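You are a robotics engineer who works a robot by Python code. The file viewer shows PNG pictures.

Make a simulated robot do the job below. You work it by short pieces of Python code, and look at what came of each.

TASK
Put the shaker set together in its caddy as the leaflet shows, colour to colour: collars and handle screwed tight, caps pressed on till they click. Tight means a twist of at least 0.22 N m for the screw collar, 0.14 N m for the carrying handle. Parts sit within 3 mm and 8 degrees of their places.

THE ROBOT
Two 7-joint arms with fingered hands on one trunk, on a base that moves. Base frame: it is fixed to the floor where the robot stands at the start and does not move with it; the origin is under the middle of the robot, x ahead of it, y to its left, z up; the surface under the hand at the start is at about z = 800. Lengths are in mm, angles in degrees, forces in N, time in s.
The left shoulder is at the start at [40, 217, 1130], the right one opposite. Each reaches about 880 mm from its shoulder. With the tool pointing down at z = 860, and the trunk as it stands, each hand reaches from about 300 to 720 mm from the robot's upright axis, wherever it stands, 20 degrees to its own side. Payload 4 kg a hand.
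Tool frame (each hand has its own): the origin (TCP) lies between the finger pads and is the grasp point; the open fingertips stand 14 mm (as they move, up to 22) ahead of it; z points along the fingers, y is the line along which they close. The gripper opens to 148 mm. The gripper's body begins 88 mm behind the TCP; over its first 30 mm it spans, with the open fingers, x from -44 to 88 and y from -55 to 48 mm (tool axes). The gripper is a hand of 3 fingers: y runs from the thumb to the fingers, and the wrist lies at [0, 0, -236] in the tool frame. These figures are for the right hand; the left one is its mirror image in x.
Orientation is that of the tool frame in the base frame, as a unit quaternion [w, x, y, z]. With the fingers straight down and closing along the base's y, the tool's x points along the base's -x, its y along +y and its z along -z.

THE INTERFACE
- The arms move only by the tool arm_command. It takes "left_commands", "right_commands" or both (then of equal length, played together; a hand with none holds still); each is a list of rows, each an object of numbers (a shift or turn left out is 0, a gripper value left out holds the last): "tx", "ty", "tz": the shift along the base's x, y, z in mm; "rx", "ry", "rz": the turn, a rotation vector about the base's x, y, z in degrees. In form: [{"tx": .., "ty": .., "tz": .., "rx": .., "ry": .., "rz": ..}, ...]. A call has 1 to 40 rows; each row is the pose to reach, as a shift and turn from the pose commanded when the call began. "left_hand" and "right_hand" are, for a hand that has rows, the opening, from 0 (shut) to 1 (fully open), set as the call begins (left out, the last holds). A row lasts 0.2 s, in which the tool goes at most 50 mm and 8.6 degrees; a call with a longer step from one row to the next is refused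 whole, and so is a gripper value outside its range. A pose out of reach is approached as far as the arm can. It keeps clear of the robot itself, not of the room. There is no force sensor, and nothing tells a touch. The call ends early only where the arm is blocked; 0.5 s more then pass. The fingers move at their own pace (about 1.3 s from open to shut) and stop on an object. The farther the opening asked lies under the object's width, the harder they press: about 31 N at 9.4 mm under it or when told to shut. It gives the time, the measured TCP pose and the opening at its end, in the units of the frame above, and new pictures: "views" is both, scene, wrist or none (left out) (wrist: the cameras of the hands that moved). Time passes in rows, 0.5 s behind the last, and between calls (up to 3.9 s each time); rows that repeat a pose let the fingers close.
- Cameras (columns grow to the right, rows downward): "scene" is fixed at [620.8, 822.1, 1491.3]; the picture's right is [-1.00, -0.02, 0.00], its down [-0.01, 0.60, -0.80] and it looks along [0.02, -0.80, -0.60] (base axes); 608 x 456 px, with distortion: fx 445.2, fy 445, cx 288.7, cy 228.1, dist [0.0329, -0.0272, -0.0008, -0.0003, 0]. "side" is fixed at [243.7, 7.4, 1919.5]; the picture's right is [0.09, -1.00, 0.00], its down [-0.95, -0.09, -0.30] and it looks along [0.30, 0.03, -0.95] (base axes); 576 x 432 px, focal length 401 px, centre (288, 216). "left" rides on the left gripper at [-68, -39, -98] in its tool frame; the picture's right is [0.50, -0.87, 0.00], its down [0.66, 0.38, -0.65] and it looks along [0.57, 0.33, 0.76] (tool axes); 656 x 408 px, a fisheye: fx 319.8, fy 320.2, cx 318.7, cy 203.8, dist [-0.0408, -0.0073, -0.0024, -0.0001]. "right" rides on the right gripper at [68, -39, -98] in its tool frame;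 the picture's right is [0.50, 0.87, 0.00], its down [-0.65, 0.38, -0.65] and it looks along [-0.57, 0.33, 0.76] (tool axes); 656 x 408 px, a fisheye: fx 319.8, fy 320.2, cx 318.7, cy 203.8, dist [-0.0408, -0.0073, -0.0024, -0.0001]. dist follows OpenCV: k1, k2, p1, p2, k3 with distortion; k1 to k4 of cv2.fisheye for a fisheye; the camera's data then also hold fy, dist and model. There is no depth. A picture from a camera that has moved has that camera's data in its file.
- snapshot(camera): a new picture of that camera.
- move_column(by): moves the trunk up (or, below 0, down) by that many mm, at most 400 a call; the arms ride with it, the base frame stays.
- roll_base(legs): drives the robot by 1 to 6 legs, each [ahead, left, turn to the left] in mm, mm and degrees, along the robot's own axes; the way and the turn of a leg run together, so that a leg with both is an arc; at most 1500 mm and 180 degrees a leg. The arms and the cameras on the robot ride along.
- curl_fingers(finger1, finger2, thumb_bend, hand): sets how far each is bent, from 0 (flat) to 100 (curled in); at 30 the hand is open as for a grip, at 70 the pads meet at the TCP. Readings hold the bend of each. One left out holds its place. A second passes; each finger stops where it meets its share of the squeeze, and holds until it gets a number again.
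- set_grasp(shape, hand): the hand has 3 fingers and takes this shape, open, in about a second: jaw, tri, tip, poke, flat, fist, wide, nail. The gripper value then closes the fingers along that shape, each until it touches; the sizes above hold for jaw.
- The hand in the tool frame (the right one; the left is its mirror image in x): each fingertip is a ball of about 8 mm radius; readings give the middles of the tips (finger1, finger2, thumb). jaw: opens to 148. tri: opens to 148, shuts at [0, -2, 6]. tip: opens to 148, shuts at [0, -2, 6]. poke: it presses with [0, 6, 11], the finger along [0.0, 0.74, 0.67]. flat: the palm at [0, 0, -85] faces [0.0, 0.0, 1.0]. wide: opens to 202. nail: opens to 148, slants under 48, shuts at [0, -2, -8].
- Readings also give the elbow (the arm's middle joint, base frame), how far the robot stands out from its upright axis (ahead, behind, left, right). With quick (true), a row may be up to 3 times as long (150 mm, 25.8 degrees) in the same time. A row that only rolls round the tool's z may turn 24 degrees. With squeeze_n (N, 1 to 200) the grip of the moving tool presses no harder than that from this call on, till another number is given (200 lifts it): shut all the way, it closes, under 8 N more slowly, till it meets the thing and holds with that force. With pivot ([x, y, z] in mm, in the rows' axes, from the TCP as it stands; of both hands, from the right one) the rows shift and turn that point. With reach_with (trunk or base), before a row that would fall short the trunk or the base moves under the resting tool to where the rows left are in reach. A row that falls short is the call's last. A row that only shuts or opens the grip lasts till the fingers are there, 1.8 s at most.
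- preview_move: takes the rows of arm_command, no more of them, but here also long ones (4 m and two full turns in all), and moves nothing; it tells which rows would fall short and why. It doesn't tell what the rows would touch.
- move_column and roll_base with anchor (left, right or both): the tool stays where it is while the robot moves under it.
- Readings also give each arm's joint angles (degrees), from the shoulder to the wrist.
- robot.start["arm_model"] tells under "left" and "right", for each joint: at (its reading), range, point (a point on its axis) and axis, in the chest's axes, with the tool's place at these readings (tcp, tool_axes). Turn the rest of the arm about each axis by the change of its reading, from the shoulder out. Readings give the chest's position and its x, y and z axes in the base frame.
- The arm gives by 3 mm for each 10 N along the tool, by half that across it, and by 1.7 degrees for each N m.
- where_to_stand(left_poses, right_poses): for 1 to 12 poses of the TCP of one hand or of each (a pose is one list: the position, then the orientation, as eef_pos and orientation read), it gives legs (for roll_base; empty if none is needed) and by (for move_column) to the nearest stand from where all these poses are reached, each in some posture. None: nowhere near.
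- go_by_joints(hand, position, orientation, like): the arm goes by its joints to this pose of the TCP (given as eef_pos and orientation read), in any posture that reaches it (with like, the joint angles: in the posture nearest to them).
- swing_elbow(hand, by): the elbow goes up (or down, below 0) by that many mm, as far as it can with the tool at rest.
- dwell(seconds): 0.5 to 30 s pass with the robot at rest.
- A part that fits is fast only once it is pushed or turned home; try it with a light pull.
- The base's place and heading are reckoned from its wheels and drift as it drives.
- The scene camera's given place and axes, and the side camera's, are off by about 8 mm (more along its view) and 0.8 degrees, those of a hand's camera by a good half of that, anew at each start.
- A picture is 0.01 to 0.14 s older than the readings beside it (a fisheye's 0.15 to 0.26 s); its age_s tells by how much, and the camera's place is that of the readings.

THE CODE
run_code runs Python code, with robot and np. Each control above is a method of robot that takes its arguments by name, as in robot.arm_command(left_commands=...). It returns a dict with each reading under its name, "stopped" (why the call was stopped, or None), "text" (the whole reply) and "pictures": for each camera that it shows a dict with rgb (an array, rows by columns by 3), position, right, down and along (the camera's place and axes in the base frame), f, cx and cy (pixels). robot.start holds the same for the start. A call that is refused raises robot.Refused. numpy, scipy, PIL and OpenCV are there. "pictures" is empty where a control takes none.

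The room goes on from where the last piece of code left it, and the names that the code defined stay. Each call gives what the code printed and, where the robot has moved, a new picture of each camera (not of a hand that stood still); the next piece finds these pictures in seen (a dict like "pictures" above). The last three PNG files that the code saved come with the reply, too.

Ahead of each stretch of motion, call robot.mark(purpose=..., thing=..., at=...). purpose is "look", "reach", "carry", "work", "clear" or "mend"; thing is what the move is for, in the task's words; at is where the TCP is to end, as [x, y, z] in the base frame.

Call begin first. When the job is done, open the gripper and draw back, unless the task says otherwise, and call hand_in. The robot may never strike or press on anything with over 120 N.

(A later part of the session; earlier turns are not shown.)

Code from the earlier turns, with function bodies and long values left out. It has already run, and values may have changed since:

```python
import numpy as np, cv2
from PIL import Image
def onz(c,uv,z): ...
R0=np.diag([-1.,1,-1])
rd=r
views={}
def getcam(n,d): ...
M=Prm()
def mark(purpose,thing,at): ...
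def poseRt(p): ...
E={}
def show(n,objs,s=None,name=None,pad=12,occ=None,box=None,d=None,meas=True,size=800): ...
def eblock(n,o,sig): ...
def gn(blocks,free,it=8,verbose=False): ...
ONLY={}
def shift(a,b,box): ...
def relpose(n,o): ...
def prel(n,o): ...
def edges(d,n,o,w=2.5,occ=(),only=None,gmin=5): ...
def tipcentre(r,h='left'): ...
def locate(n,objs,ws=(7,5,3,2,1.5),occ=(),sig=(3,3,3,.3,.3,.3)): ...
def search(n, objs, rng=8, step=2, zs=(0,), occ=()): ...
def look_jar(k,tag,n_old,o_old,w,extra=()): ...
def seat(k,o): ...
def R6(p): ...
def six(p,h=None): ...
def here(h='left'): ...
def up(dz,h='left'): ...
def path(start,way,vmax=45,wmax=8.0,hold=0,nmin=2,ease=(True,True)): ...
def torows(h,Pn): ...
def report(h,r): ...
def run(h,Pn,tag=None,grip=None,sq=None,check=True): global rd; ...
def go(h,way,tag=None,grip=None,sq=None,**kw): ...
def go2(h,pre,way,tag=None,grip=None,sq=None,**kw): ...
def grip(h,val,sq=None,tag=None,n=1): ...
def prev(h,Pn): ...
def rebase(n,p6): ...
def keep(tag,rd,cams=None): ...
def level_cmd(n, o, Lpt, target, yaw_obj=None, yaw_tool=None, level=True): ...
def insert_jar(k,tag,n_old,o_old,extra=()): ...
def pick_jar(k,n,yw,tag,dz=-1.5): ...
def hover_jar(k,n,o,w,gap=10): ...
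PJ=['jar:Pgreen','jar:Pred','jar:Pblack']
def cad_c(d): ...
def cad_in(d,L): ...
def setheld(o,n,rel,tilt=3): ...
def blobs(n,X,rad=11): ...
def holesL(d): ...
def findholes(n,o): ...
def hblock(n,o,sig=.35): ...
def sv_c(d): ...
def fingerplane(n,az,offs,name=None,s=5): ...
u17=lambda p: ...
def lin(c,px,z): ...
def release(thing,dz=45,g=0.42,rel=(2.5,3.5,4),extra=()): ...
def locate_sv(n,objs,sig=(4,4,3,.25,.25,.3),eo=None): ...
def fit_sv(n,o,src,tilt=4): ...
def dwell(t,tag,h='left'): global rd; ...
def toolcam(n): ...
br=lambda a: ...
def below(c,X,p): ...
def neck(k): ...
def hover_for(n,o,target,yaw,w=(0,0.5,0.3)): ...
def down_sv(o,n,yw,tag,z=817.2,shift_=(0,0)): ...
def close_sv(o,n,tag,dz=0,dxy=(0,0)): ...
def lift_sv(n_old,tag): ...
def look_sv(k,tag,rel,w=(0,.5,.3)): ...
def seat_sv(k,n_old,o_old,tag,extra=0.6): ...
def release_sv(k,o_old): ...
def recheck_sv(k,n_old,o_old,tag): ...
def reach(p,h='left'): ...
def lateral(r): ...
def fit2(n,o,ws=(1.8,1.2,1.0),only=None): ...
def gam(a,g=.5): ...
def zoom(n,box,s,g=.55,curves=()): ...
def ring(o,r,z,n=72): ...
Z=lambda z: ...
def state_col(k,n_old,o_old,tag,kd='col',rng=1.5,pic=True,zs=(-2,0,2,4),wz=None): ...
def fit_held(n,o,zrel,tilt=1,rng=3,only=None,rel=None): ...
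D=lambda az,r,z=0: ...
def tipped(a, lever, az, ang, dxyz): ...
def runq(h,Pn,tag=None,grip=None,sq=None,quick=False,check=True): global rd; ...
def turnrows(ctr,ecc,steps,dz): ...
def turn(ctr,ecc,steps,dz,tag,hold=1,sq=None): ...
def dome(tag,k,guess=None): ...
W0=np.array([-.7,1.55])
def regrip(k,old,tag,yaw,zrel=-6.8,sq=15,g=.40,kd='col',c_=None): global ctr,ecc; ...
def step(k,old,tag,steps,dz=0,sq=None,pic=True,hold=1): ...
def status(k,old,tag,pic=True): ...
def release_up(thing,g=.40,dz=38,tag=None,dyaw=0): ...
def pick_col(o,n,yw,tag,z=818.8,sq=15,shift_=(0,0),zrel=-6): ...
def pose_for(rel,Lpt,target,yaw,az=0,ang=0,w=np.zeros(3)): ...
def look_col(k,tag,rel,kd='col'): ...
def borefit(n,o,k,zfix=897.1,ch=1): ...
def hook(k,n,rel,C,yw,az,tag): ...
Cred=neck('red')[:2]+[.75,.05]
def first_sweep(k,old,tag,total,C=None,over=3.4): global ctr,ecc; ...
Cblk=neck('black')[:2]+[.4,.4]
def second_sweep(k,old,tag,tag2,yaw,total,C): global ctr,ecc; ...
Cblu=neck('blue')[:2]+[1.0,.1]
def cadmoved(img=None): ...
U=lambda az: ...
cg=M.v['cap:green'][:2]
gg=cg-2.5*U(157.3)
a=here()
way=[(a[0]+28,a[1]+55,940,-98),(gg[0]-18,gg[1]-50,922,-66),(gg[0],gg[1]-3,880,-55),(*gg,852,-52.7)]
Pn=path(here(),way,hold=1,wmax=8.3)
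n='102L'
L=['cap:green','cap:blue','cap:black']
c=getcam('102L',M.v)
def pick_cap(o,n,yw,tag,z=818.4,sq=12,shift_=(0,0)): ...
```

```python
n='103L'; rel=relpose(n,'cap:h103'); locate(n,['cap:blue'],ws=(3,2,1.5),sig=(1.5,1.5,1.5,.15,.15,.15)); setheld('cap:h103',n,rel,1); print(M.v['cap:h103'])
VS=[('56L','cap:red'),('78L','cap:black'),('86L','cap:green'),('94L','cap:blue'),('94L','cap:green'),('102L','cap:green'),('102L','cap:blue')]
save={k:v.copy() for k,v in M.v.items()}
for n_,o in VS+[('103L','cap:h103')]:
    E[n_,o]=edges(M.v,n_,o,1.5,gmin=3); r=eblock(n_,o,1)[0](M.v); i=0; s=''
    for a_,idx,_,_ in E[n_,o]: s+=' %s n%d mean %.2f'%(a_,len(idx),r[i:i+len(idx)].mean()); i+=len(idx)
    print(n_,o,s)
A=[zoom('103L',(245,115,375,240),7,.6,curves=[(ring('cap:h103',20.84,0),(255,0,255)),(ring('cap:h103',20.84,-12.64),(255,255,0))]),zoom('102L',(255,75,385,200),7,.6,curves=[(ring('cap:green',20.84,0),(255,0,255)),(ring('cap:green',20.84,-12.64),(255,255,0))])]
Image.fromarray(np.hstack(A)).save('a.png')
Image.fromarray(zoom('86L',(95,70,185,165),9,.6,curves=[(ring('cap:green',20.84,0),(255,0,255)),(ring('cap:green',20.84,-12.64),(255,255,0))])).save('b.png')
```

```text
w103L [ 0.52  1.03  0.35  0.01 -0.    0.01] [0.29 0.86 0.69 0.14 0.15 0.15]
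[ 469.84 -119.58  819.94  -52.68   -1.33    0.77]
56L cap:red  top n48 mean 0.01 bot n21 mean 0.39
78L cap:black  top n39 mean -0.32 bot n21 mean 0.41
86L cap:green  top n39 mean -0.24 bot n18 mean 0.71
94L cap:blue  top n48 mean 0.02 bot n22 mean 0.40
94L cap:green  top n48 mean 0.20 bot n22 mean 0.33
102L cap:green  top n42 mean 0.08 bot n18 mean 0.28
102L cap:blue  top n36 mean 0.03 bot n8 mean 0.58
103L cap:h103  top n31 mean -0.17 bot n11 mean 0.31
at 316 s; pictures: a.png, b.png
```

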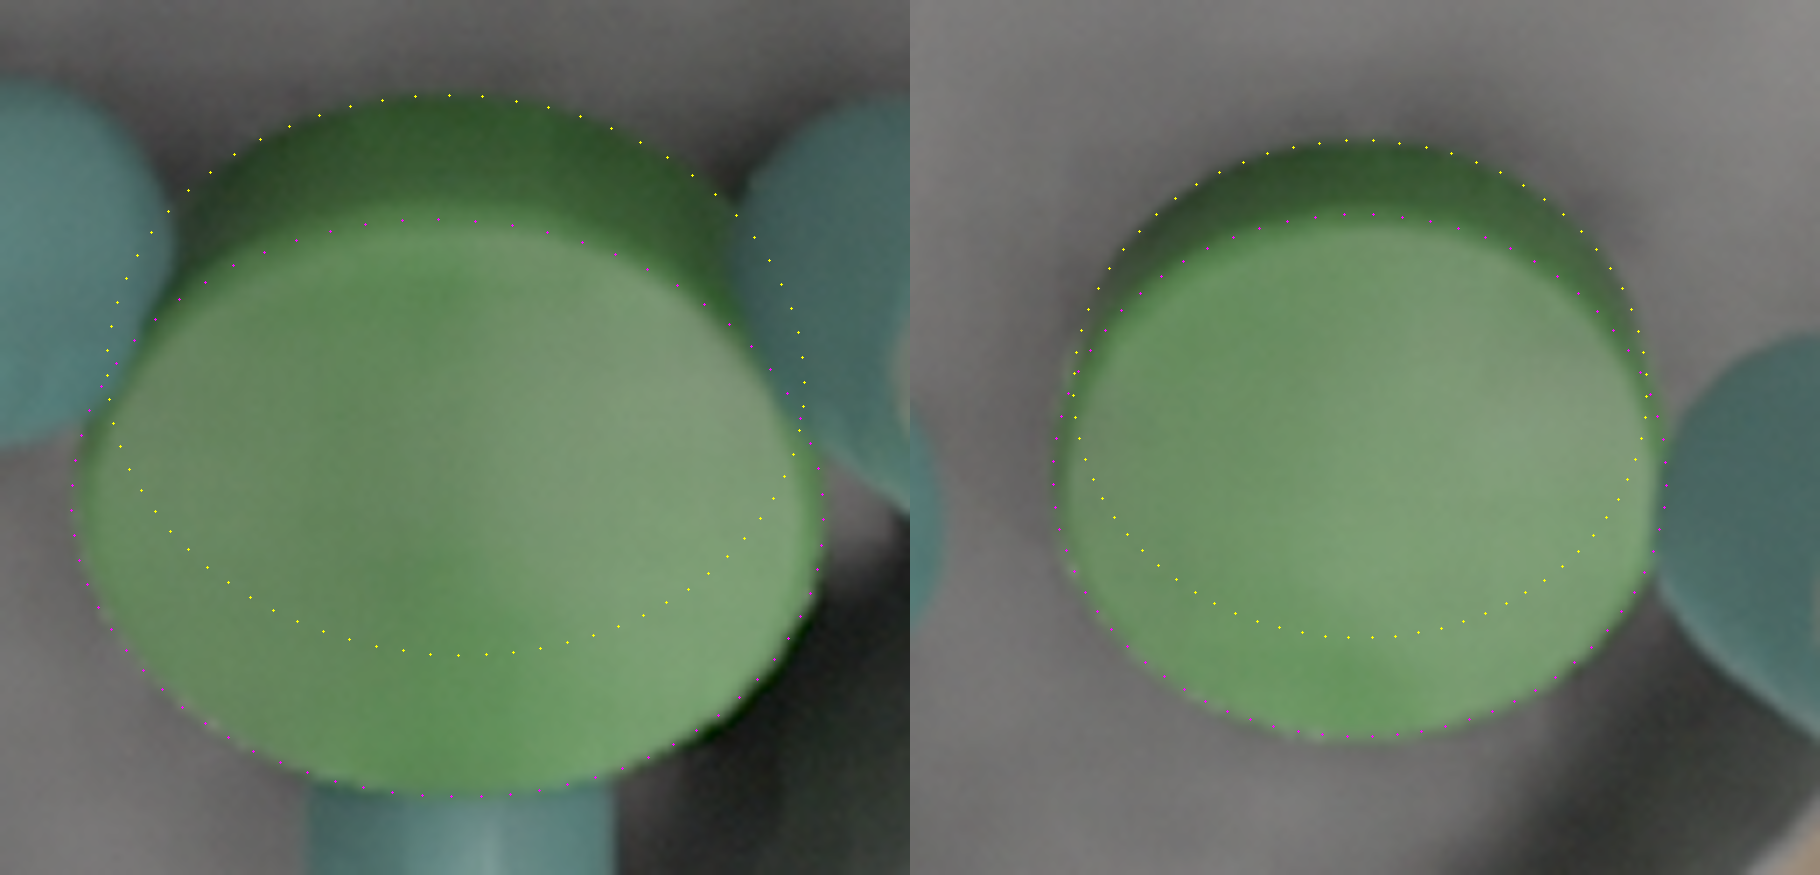

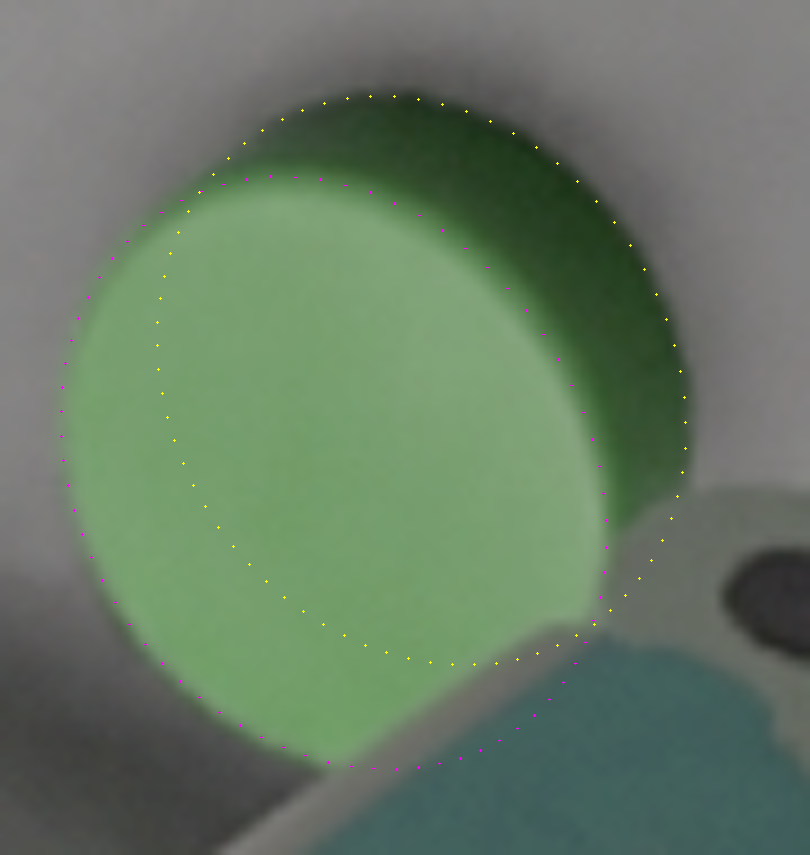

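```python
M.v['capdim']=np.array([21.08,13.0]); M.v['w103L']=M.v['w102L']+[0,-.8,.6,0,0,0]
for k in('green','red','black','blue'): M.v['cap:'+k][2]=816.2
fit_held('103L','cap:h103',1.5,rng=2,tilt=.7)
rel=relpose('103L','cap:h103'); CB=[0,0,-13.0]
CC={'green':neck('green')[:2]+[-.1,.3],'red':Cred,'black':Cblk,'blue':Cblu}
YW=-40; AZ=YW+150
hv=pose_for(rel,CB,np.r_[CC['green']+D(AZ,1.5)[:2],899.4+15],YW,AZ,7,np.r_[W0,0]); print(hv); a=here()
way=[(a[0]+3,a[1]-4,860,-52),(a[0]+6,a[1]-60,930,-49),(472,-280,945,-44,hv[4]*.5,hv[5]*.5),np.r_[hv[0],hv[1]+8,hv[2]+13,YW,hv[4:]],hv]
Pn=path(here(),way,vmax=38,hold=2,wmax=8.2)
for p in Pn: print(p[:4].round(0),end=';')
print(prev('left',Pn))
```

```text
fit 103L cap:h103 [ 470.39 -117.56  817.2   -52.86    0.82    0.28] sd [0.11 0.23 0.34 0.05 0.49 0.55] n 41 mad 0.23
in tool [-0.72 -0.29  1.4 ] axis [-0.85  0.08 -0.  ] yaw 0.0
[ 470.95 -354.44  928.59  -40.     -7.07   -3.1 ]
[ 470. -119.  834.  -53.];[ 472. -125.  869.  -52.];[ 474. -143.  901.  -51.];[ 475. -169.  925.  -49.];[ 474. -204.  937.  -48.];[ 473. -239.  942.  -46.];[ 472. -275.  945.  -44.];[ 471. -312.  944.  -42.];[ 471. -348.  941.  -40.];[ 471. -354.  929.  -40.];[ 471. -354.  929.  -40.];[ 471. -354.  929.  -40.];every row is in reach
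at 316 s; pictures: scene, side
```

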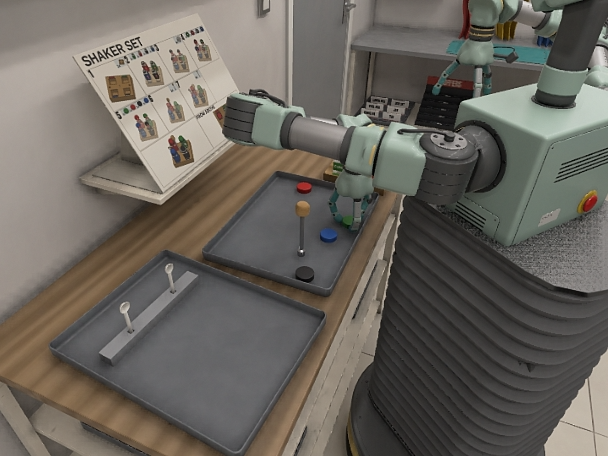

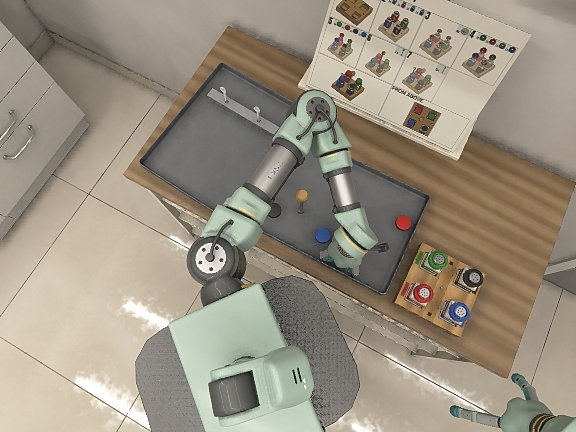

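```python
PC=['col:P'+k for k in('green','red','black','blue')]
def fitcol(n,k,occ,ws=(2.5,1.8,1.2),zs=.15):
    o='col:P'+k; M.prior[o]=(M.v[o].copy(),np.array([1.5,1.5,zs,.05,.15,.15]))
    for w in ws:
        E[n,o]=edges(M.v,n,o,w,occ=occ,only=['bead','sh','bot'],gmin=3); b=eblock(n,o,.8); gn([b],[o],8)
    print(o,(M.v[o][:3]-neck(k)).round(2),'sd',M.sd[o][:3],'n',len(b[0](M.v)),'mad %.2f'%np.median(np.abs(b[0](M.v)*.8)))
def look_cap(k,tag,rel,wz=0):
    n=tag+'L'; o='cap:h'+tag; M.v['w'+n][:3]=np.r_[W0,wz]
    fit_held(n,o,rel[1][2],tilt=30,rng=1.5,rel=rel); r2=relpose(n,o)
    # keep the tilt in the hand from the grasp
    setheld(o,n,(rel[0],r2[1]),30); M.prior[o]=(M.v[o].copy(),np.array([50,50,50,.05,.5,.5]))
    for w in(1.5,1.0): E[n,o]=edges(M.v,n,o,w,gmin=2.5); gn([eblock(n,o,.8)],[o],10)
    prel(n,o); rel=relpose(n,o)
    for j in PJ: ONLY[n,j]=['sh','l1','l2']
    oc=[o]+[q for q in M.v if q[:5] in('col:P','cap:P')]
    search(n,PJ+['cad:'],3,1,zs=(-2,0,2),occ=PJ+oc); setheld(o,n,rel,30)
    locate(n,PJ+['cad:'],ws=(3,2,1.5),occ=oc,sig=(3,3,3,.2,.2,.3)); setheld(o,n,rel,30)
    fitcol(n,k,oc)
    R,t=poseRt(M.v[o]); print('cap bottom - collar top',t+R@CB-M.v['col:P'+k][:3],'tilt',M.v[o][4:])
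    show(n,PJ+PC+['cad:',o],box=(110,0,510,300),s=3,name='a.png'); return rel
mark('carry','green cap',hv-Z(22))
run('left',Pn,'104')
rel=look_cap('green','104',rel)
```

```text
t 319.1 stop None cmd [ 470.95 -354.44  928.59  -40.     -7.07   -3.1 ] err [0.35 0.34 0.71] rot err [ 0.16 -0.13 -0.09] gap 39.0
   q [104.6, 17.6, -105.1, 92.2, -110.6, 90.8, -23.6] tips [[-23.1, 13.3, 4.9], [23.0, 13.0, 7.1], [-0.2, -26.6, 4.7]] elbow [619.5, -100.6, 1213.0]
fit 104L cap:h104 [ 470.38 -353.43  927.23  -39.84   -6.75   -3.66] sd [0.15 0.2  0.38 0.05 0.65 0.86] n 41 mad 0.19
in tool [-0.28 -0.25  1.42] axis [ 0.22 -0.6  -0.  ] yaw 0.12
in tool [-0.33 -0.11  1.49] axis [-0.58  0.04 -0.  ] yaw 0.18
w104L [-0.63  1.02 -0.28  0.03 -0.06 -0.13] [0.25 0.24 0.34 0.14 0.15 0.07]
col:Pgreen [ 0.42  0.02 13.69] sd [0.12 0.1  0.15] n 42 mad 0.20
cap bottom - collar top [-1.07  1.5  14.57] tilt [-6.7  -2.69]
at 319 s; pictures: scene, left, side, a.png
```

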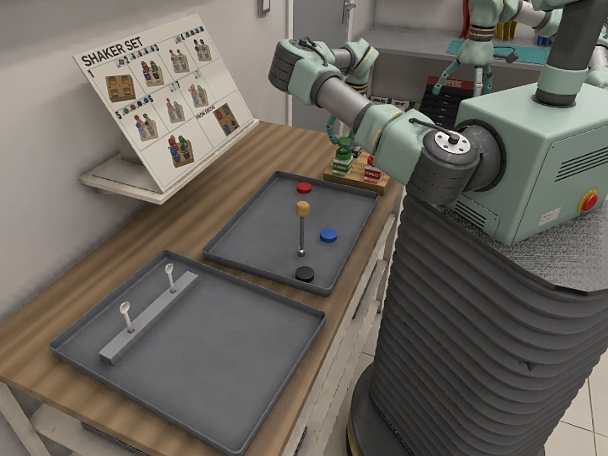

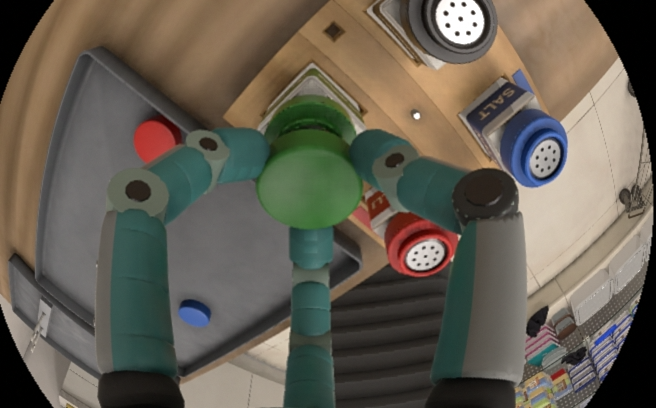

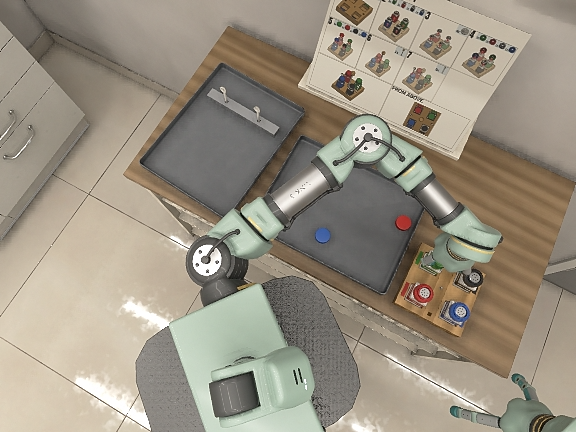

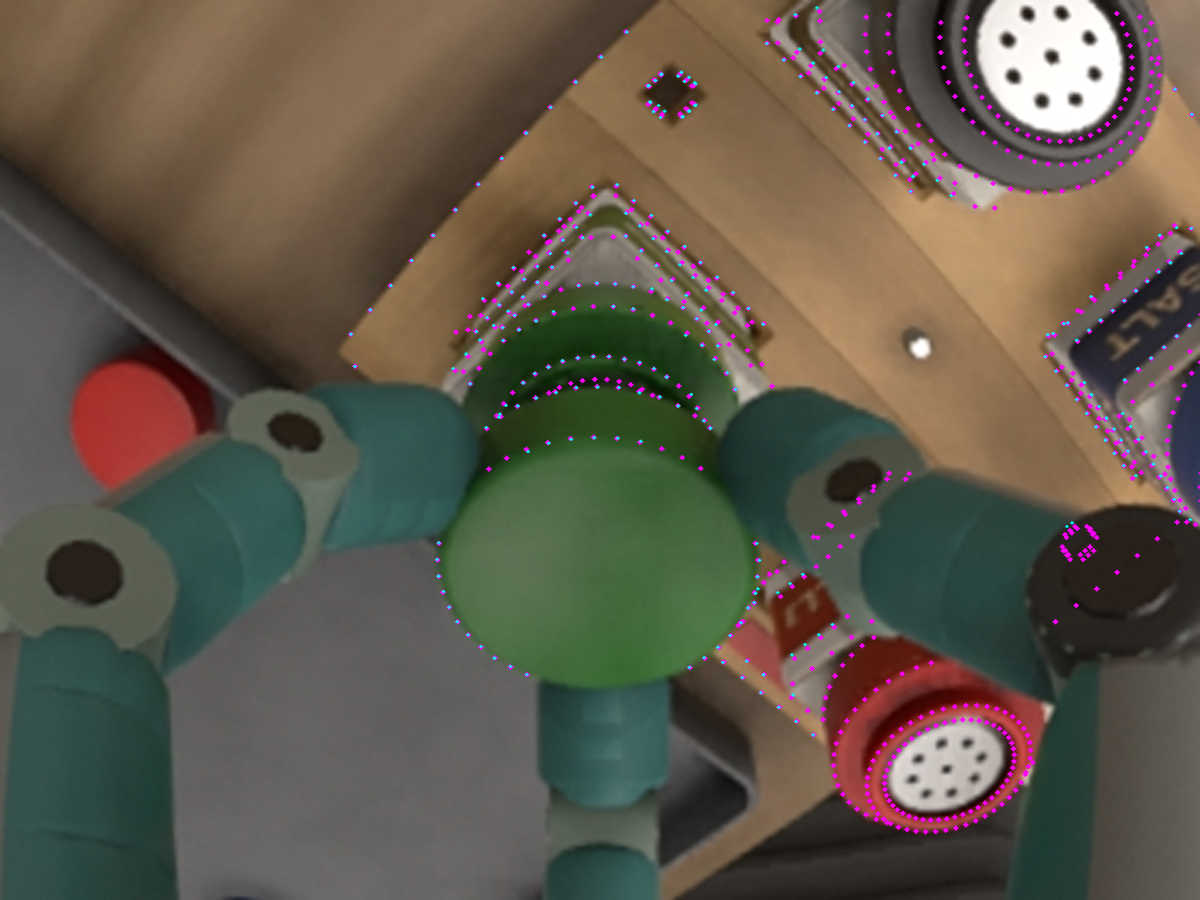

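```python
A=[zoom(n,(245,105,375,240),7,.55,curves=[(ring(o,21.08,0),(255,0,255)),(ring(o,21.08,-13),(255,255,0))]) for n,o in(('103L','cap:h103'),('104L','cap:h104'))]
Image.fromarray(np.hstack(A)).save('a.png')
```

```text
at 319 s; pictures: a.png
```

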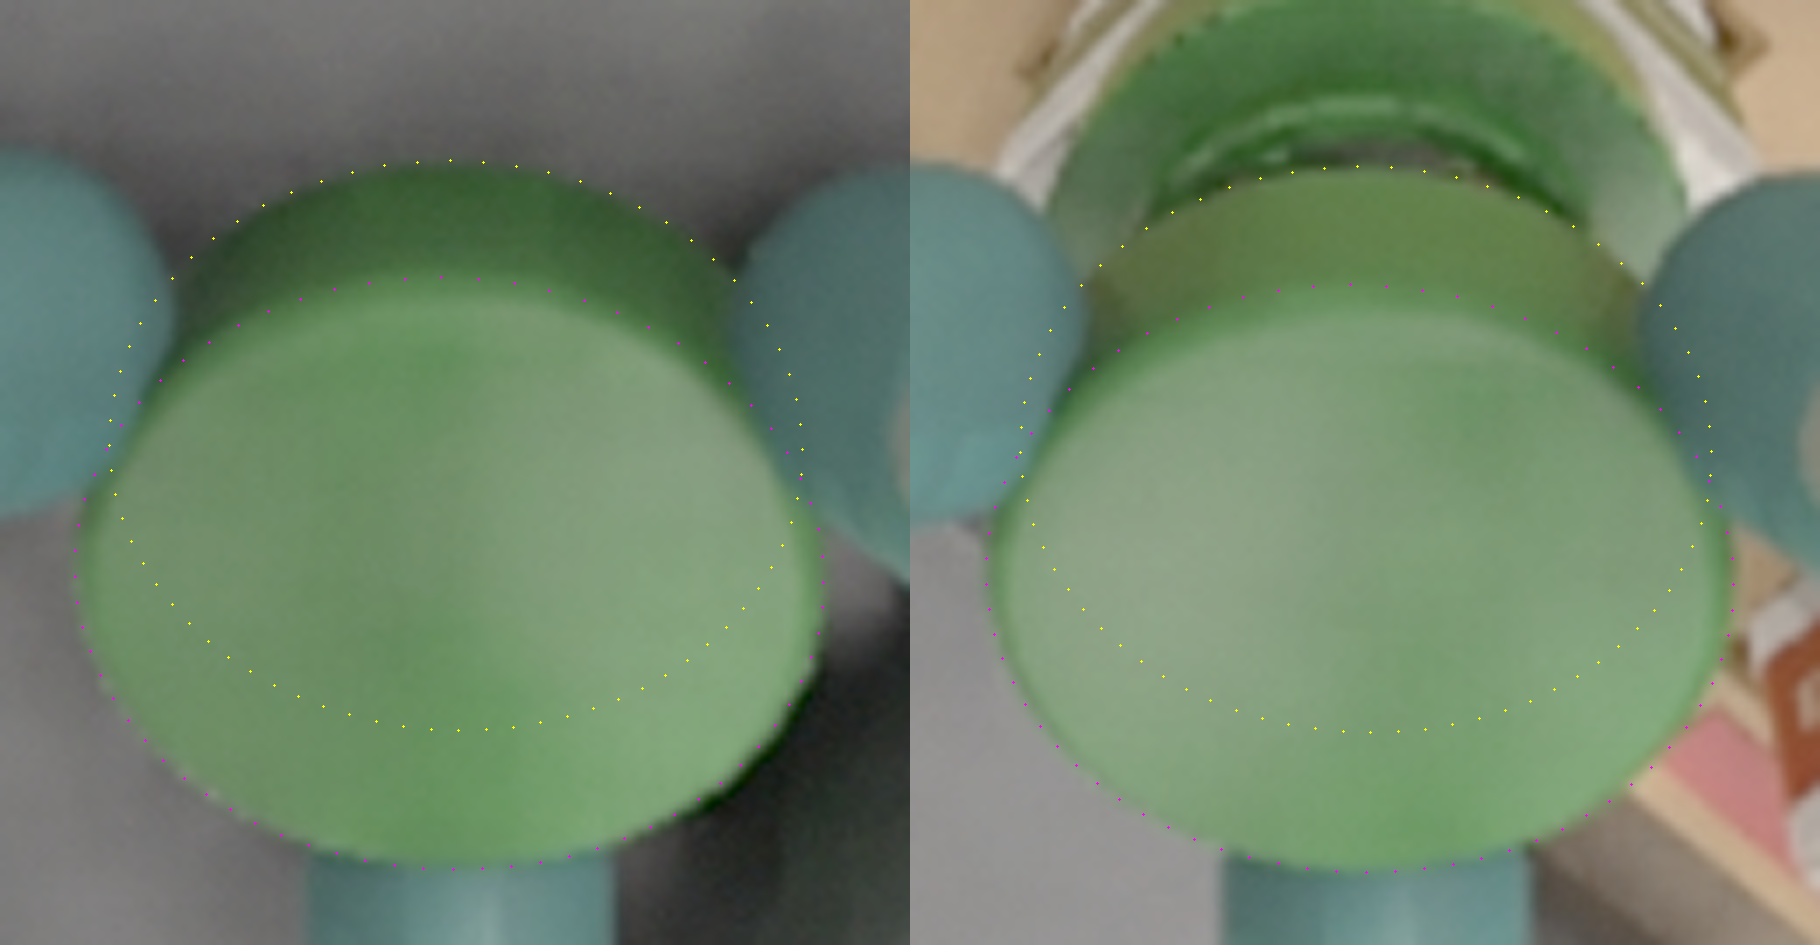

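```python
def hookcap(k,n,rel,yw,az,tag,zc=899.6,end=-5.5):
    w=M.v['w'+n][:3]; C=M.v['col:P'+k][:2]
    seq=[(1.8,9,7),(1.8,3,7),(1.6,.2,7),(.3,-.6,7),(-1.4,-.6,7),(-2,-1,7),(-2,-2.8,5.5),(-1.4,-4.3,3),(-.3,end,0),(0,end,0)]
    rows=[pose_for(rel,CB,np.r_[C+D(az,s)[:2],zc+z],yw,az,an,w) for s,z,an in seq]
    rows[-1]=pose_for((R0.T,rel[1]),CB,np.r_[C,zc+end],yw,0,0,w); rows[-1][4:]=0
    run('left',rows+[rows[-1]],tag)
def state_cap(k,old,tag,pic=True,dzs=(-2,-1,0,1,2),wz=None):
    rel=relpose(old+'L','cap:h'+old); n=tag+'L'; o='cap:h'+tag; M.v['w'+n]=M.v['w'+old+'L'].copy()
    M.v['w'+n][2]=(views[n]['given'][2][2]-views[n]['p6'][2]) if wz is None else wz
    fit_held(n,o,rel[1][2],tilt=1.5,rng=1.5,rel=rel,only=['top']); rel=relpose(n,o)
    for j in PJ: ONLY[n,j]=['sh','l1','l2']
    oc=[o]+[q for q in M.v if q[:5] in('col:P','cap:P')]; L=[j for j in PJ if j!='jar:P'+k]+['cad:']
    search(n,L,2,1,zs=dzs,occ=PJ+oc); setheld(o,n,rel,2)
    locate(n,L,ws=(3,2,1.5),occ=oc+PJ,sig=(3,3,15,.4,.4,.5)); setheld(o,n,rel,2)
    J_='jar:P'+k; M.add('jar:t',M.v[J_]+[0,0,0,-1.5,0,0],[.7,.7,5,3,.3,.3]); ONLY[n,'jar:t']=['sh','l1','l2']
    for w in(3,2,1.2):
        E[n,'jar:t']=edges(M.v,n,'jar:t',w,occ=oc,only=['sh','l1','l2']); gn([eblock(n,'jar:t',.8)],['jar:t'],8)
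    print('cap top - collar top',(M.v[o][:3]-M.v['col:P'+k][:3]).round(2),'tilt',M.v[o][4:],'jar',(M.v['jar:t']-M.v[J_]).round(2),tipcentre(views[n]['rd']))
    if pic: Image.fromarray(zoom(n,(215,50,405,240),5,.65,curves=[(ring(o,21.08,0),(255,0,255)),(ring(o,21.08,-13),(255,255,0)),(ring('col:P'+k,23.25,-7.3),(0,255,255)),(ring('col:P'+k,23.25,-21.9),(0,255,255))])).save('a.png')
hookcap('green','104L',rel,YW,AZ,'105')
state_cap('green','104','105')
```

```text
t 321.6 stop None cmd [ 472.71 -357.63  908.87  -40.      0.      0.  ] err [1.89 0.43 0.43] rot err [ 0.11 -0.04 -0.35] gap 38.1
   q [102.1, 14.9, -106.3, 82.8, -104.9, 94.1, -33.1] tips [[-23.1, 13.3, 4.9], [21.1, 12.9, 6.5], [-0.2, -26.6, 4.7]] elbow [604.6, -110.3, 1198.6]
fit 105L cap:h105 [ 472.25 -356.02  907.44  -39.74   -1.06   -0.13] sd [0.18 0.46 0.57 0.05 0.72 0.72] n 28 mad 0.25
in tool [0.26 0.56 1.86] axis [ 0.75  0.79 -0.  ] yaw 0.39
w105L [ 0.36  1.94 -0.23 -0.1  -0.07 -0.15] [0.3  0.25 0.37 0.17 0.23 0.07]
cap top - collar top [0.98 1.81 7.37] tilt [-1.19 -0.14] jar [ 1.04  0.3   0.5   0.36 -0.04  0.13] (array([-1.12, -0.61]), np.float64(26.007624116510655), np.float64(5.366666666666667))
at 322 s; pictures: scene, left, side, a.png
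```

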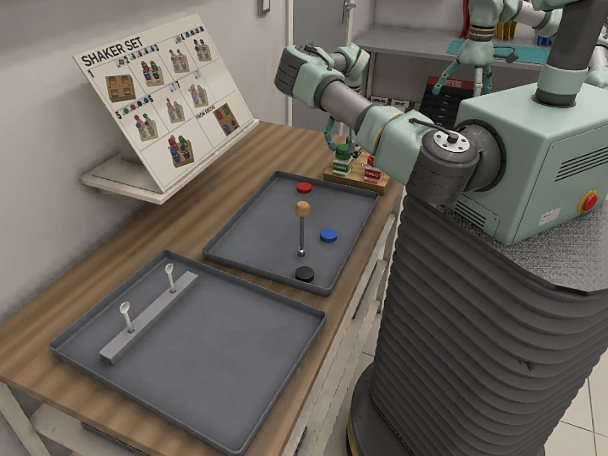

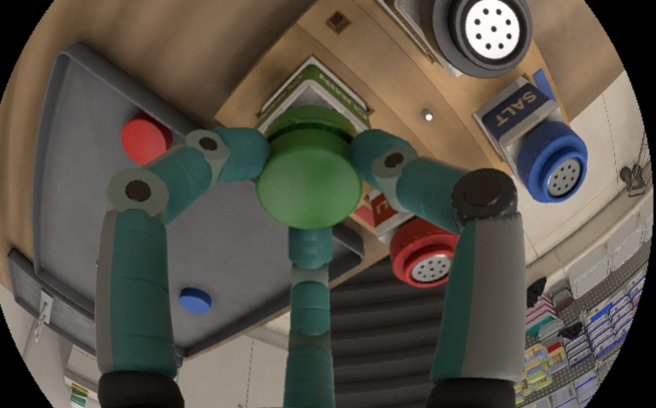

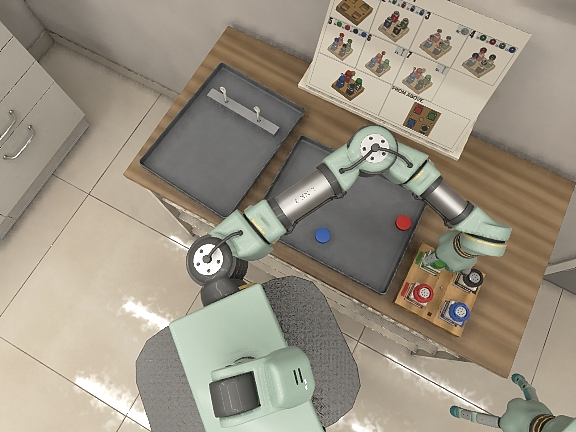

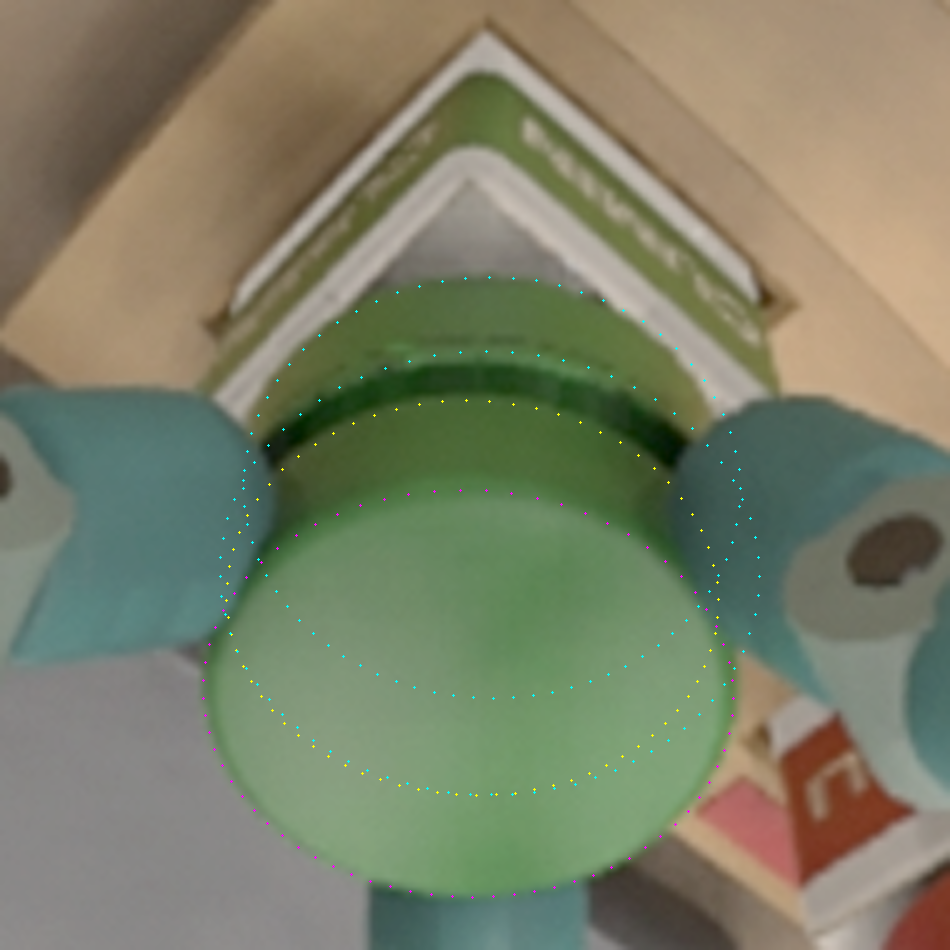

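```python
a=here(); s_=np.array([-.7,-.9,0,0,0,0]); mark('work','green cap',a+Z(-2))
run('left',[a+s_+Z(-1.5),a+s_+Z(-4),a+s_+Z(-7),a+s_+Z(-10),a+s_+Z(-10)],'106',grip=0,sq=25)
state_cap('green','105','106')
```

```text
t 322.7 stop None cmd [ 472.01 -358.53  898.87  -40.      0.      0.  ] err [-0.01  0.63  6.13] rot err [-0.11  0.04 -0.24] gap 38.7
   q [101.5, 14.7, -106.4, 82.3, -105.1, 93.6, -33.1] tips [[-22.1, 12.3, 4.8], [22.2, 12.7, 4.6], [0.7, -24.3, 4.8]] elbow [603.2, -111.8, 1192.8]
fit 106L cap:h106 [ 472.78 -355.94  904.87  -39.74   -0.84    0.09] sd [0.17 0.44 0.53 0.05 0.72 0.67] n 29 mad 0.21
in tool [0.1  0.76 0.13] axis [ 0.34  0.67 -0.  ] yaw 0.41
w106L [-0.14  1.3   6.58  0.05 -0.05 -0.12] [0.3  0.25 0.38 0.18 0.24 0.08]
cap top - collar top [0.02 0.33 5.92] tilt [-0.69  0.12] jar [ 0.5   0.28 -0.8   0.37  0.13 -0.05] (array([0.16, 0.76]), np.float64(25.06864513754739), np.float64(4.733333333333333))
at 323 s; pictures: scene, left, side, a.png
```

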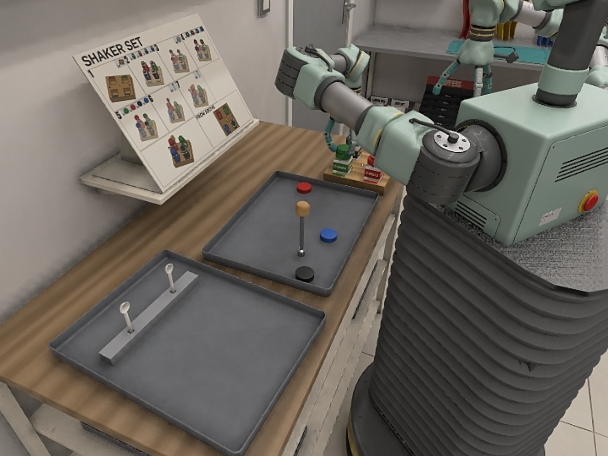

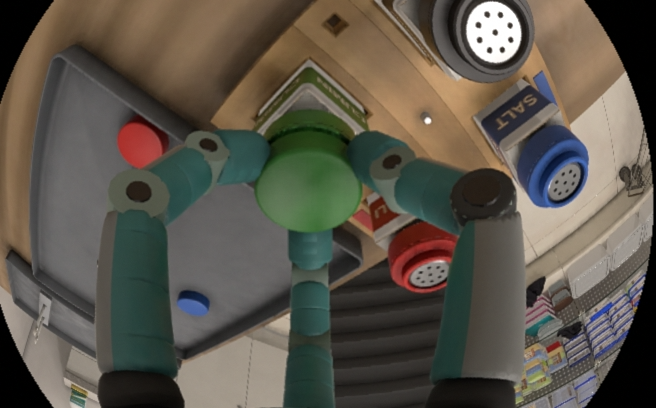

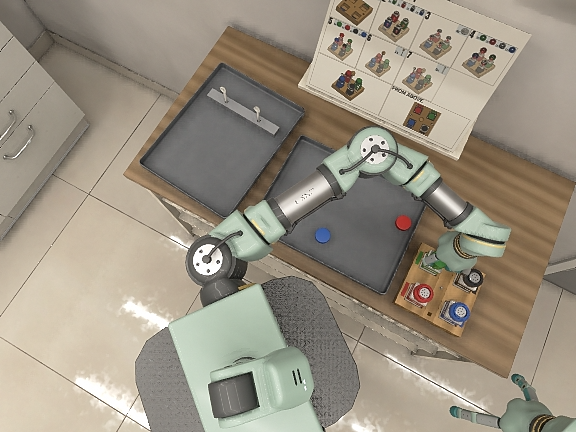

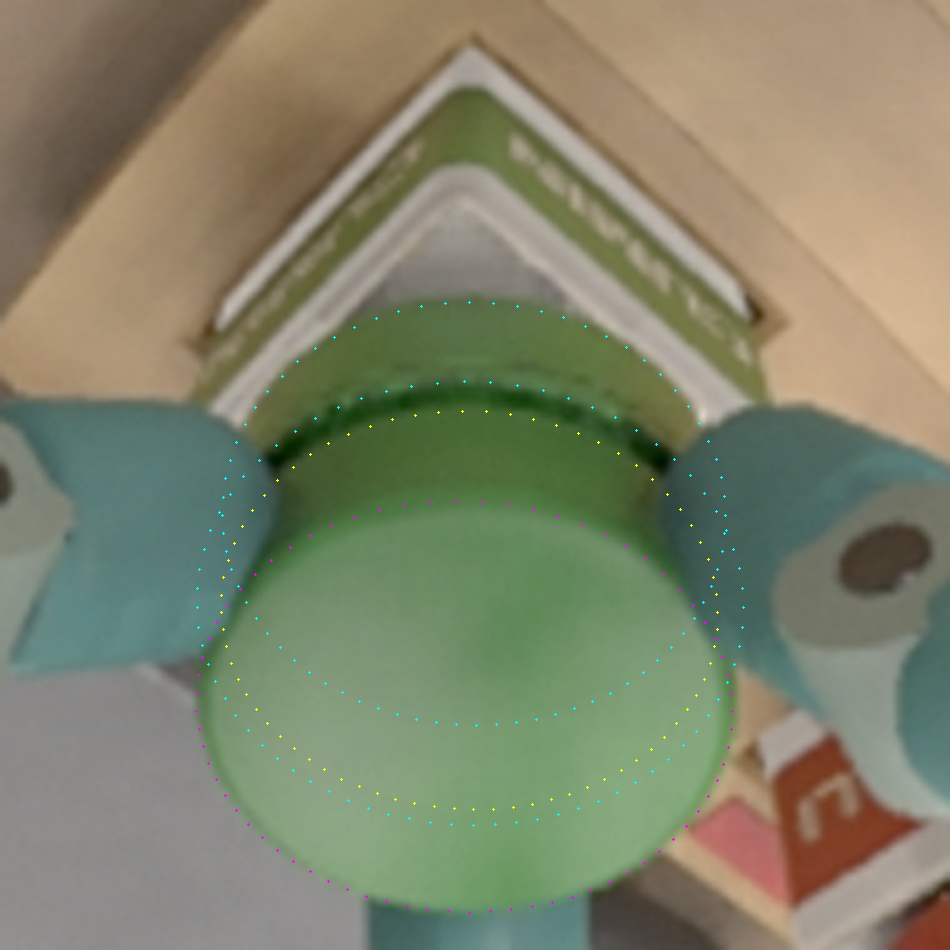

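```python
a=here()
run('left',[a+Z(5),a+Z(9),a+Z(11.5),a+Z(11.5)],'107')
state_cap('green','106','107')
```

```text
t 323.8 stop None cmd [ 472.01 -358.53  910.37  -40.      0.      0.  ] err [0.49 1.13 1.03] rot err [ 0.15  0.07 -0.13] gap 38.5
   q [102.2, 14.7, -106.3, 82.5, -104.7, 94.2, -33.3] tips [[-22.1, 12.3, 4.8], [22.2, 12.7, 4.6], [0.7, -24.3, 4.8]] elbow [605.6, -109.7, 1192.6]
fit 107L cap:h107 [ 472.17 -356.41  910.98  -39.7    -1.06   -0.01] sd [0.21 0.45 0.54 0.05 0.74 0.83] n 26 mad 0.28
in tool [0.3  0.82 0.42] axis [ 0.68  0.87 -0.  ] yaw 0.43
w107L [ 0.17  2.64 -1.43  0.02  0.02 -0.11] [0.3  0.26 0.36 0.18 0.23 0.08]
cap top - collar top [0.21 1.84 9.11] tilt [-1.09  0.06] jar [-0.04 -0.12  1.27  0.19 -0.07 -0.12] (array([0.16, 0.76]), np.float64(25.06864513754739), np.float64(4.733333333333333))
at 324 s; pictures: scene, left, side, a.png
```

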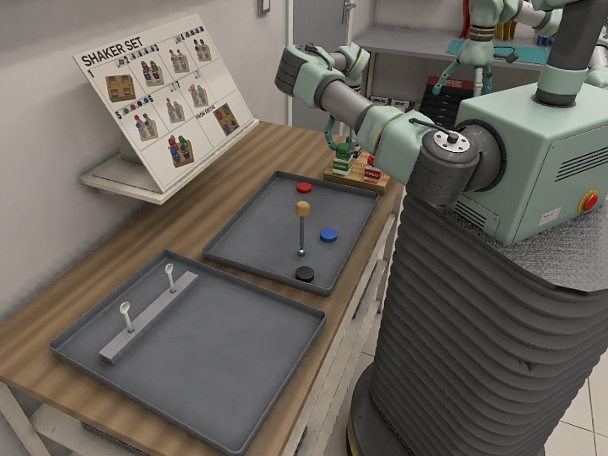

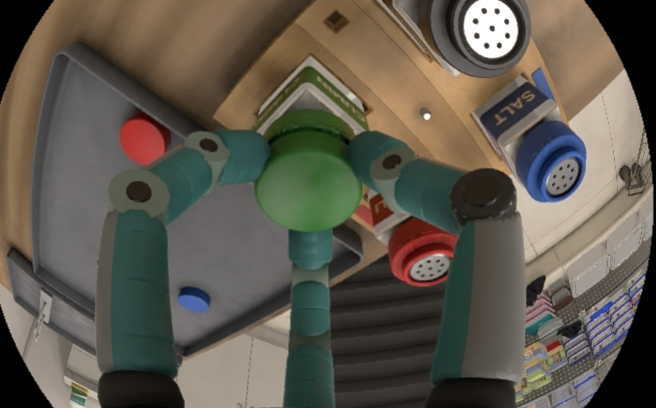

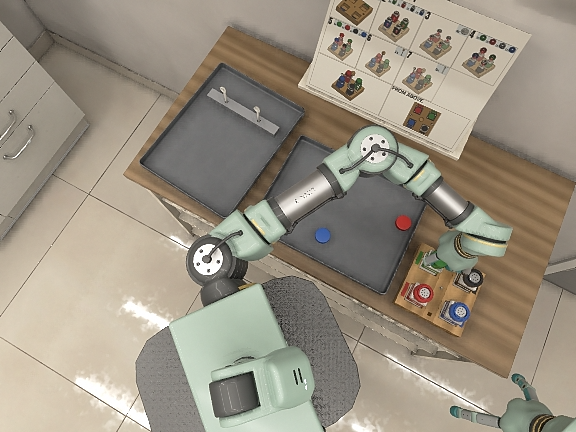

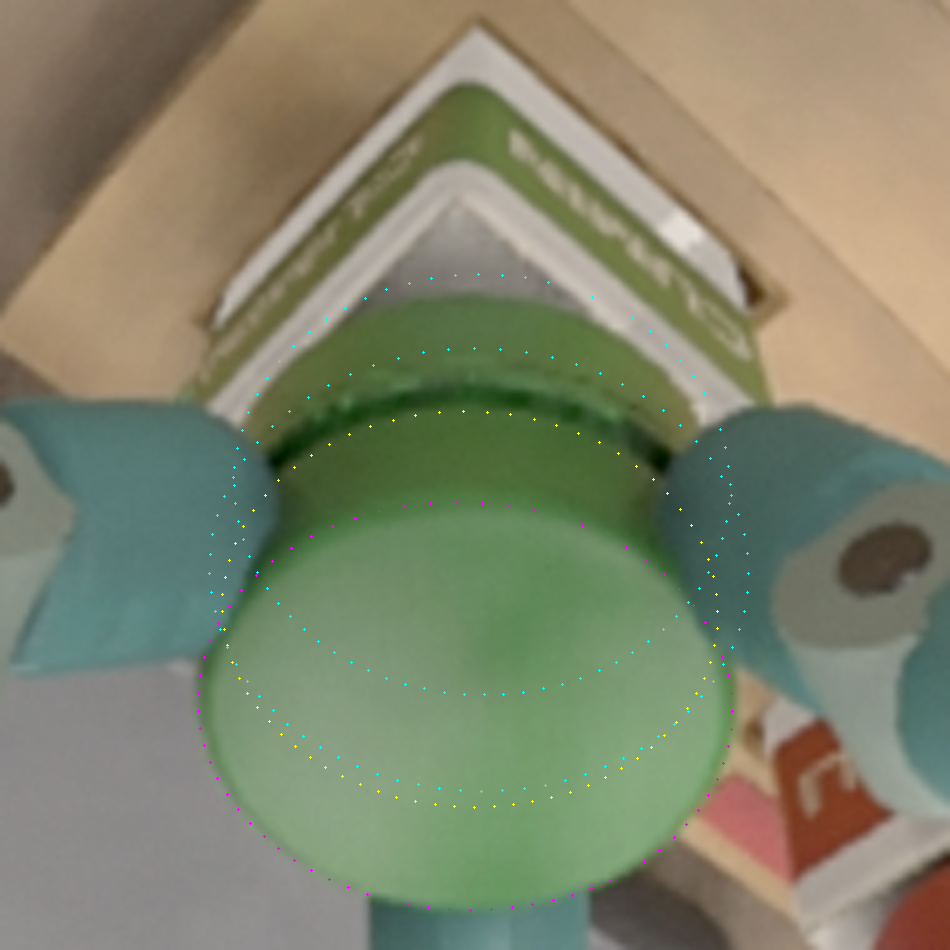

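```python
a=here()
run('left',[a+Z(-4),a+Z(-10),a+Z(-15),a+Z(-15)],'108')
state_cap('green','107','108')
print([shift(views['106L']['rgb'],views[m]['rgb'],b)[0].round(2) for m in('107L','108L') for b in((280,105,340,122),(290,195,330,240))])
```

```text
t 324.7 stop None cmd [ 472.01 -358.53  895.37  -40.      0.      0.  ] err [ 0.99  0.73 10.43] rot err [-0.07  0.15 -0.13] gap 38.8
   q [101.4, 14.6, -106.4, 82.0, -105.0, 93.6, -33.2] tips [[-22.1, 12.3, 4.8], [22.2, 12.7, 4.6], [0.7, -24.3, 4.8]] elbow [604.7, -110.4, 1194.6]
fit 108L cap:h108 [ 472.6  -355.19  905.9   -39.67   -0.76    0.13] sd [0.17 0.44 0.53 0.05 0.7  0.69] n 29 mad 0.19
in tool [ 0.13  0.81 -0.1 ] axis [ 0.41  0.66 -0.  ] yaw 0.45
w108L [ 0.06  1.8   9.87  0.   -0.02 -0.07] [0.3  0.24 0.37 0.17 0.24 0.08]
cap top - collar top [0.23 0.89 5.93] tilt [-0.77  0.09] jar [ 0.84  0.49  0.02  0.44  0.19 -0.06] (array([0.16, 0.76]), np.float64(25.06864513754739), np.float64(4.733333333333333))
[array([ 0.16, -0.85], dtype=float32), array([-0.11, -0.61], dtype=float32), array([-0.49,  0.31], dtype=float32), array([-2.72,  0.39], dtype=float32)]
at 325 s; pictures: scene, left, side, a.png
```

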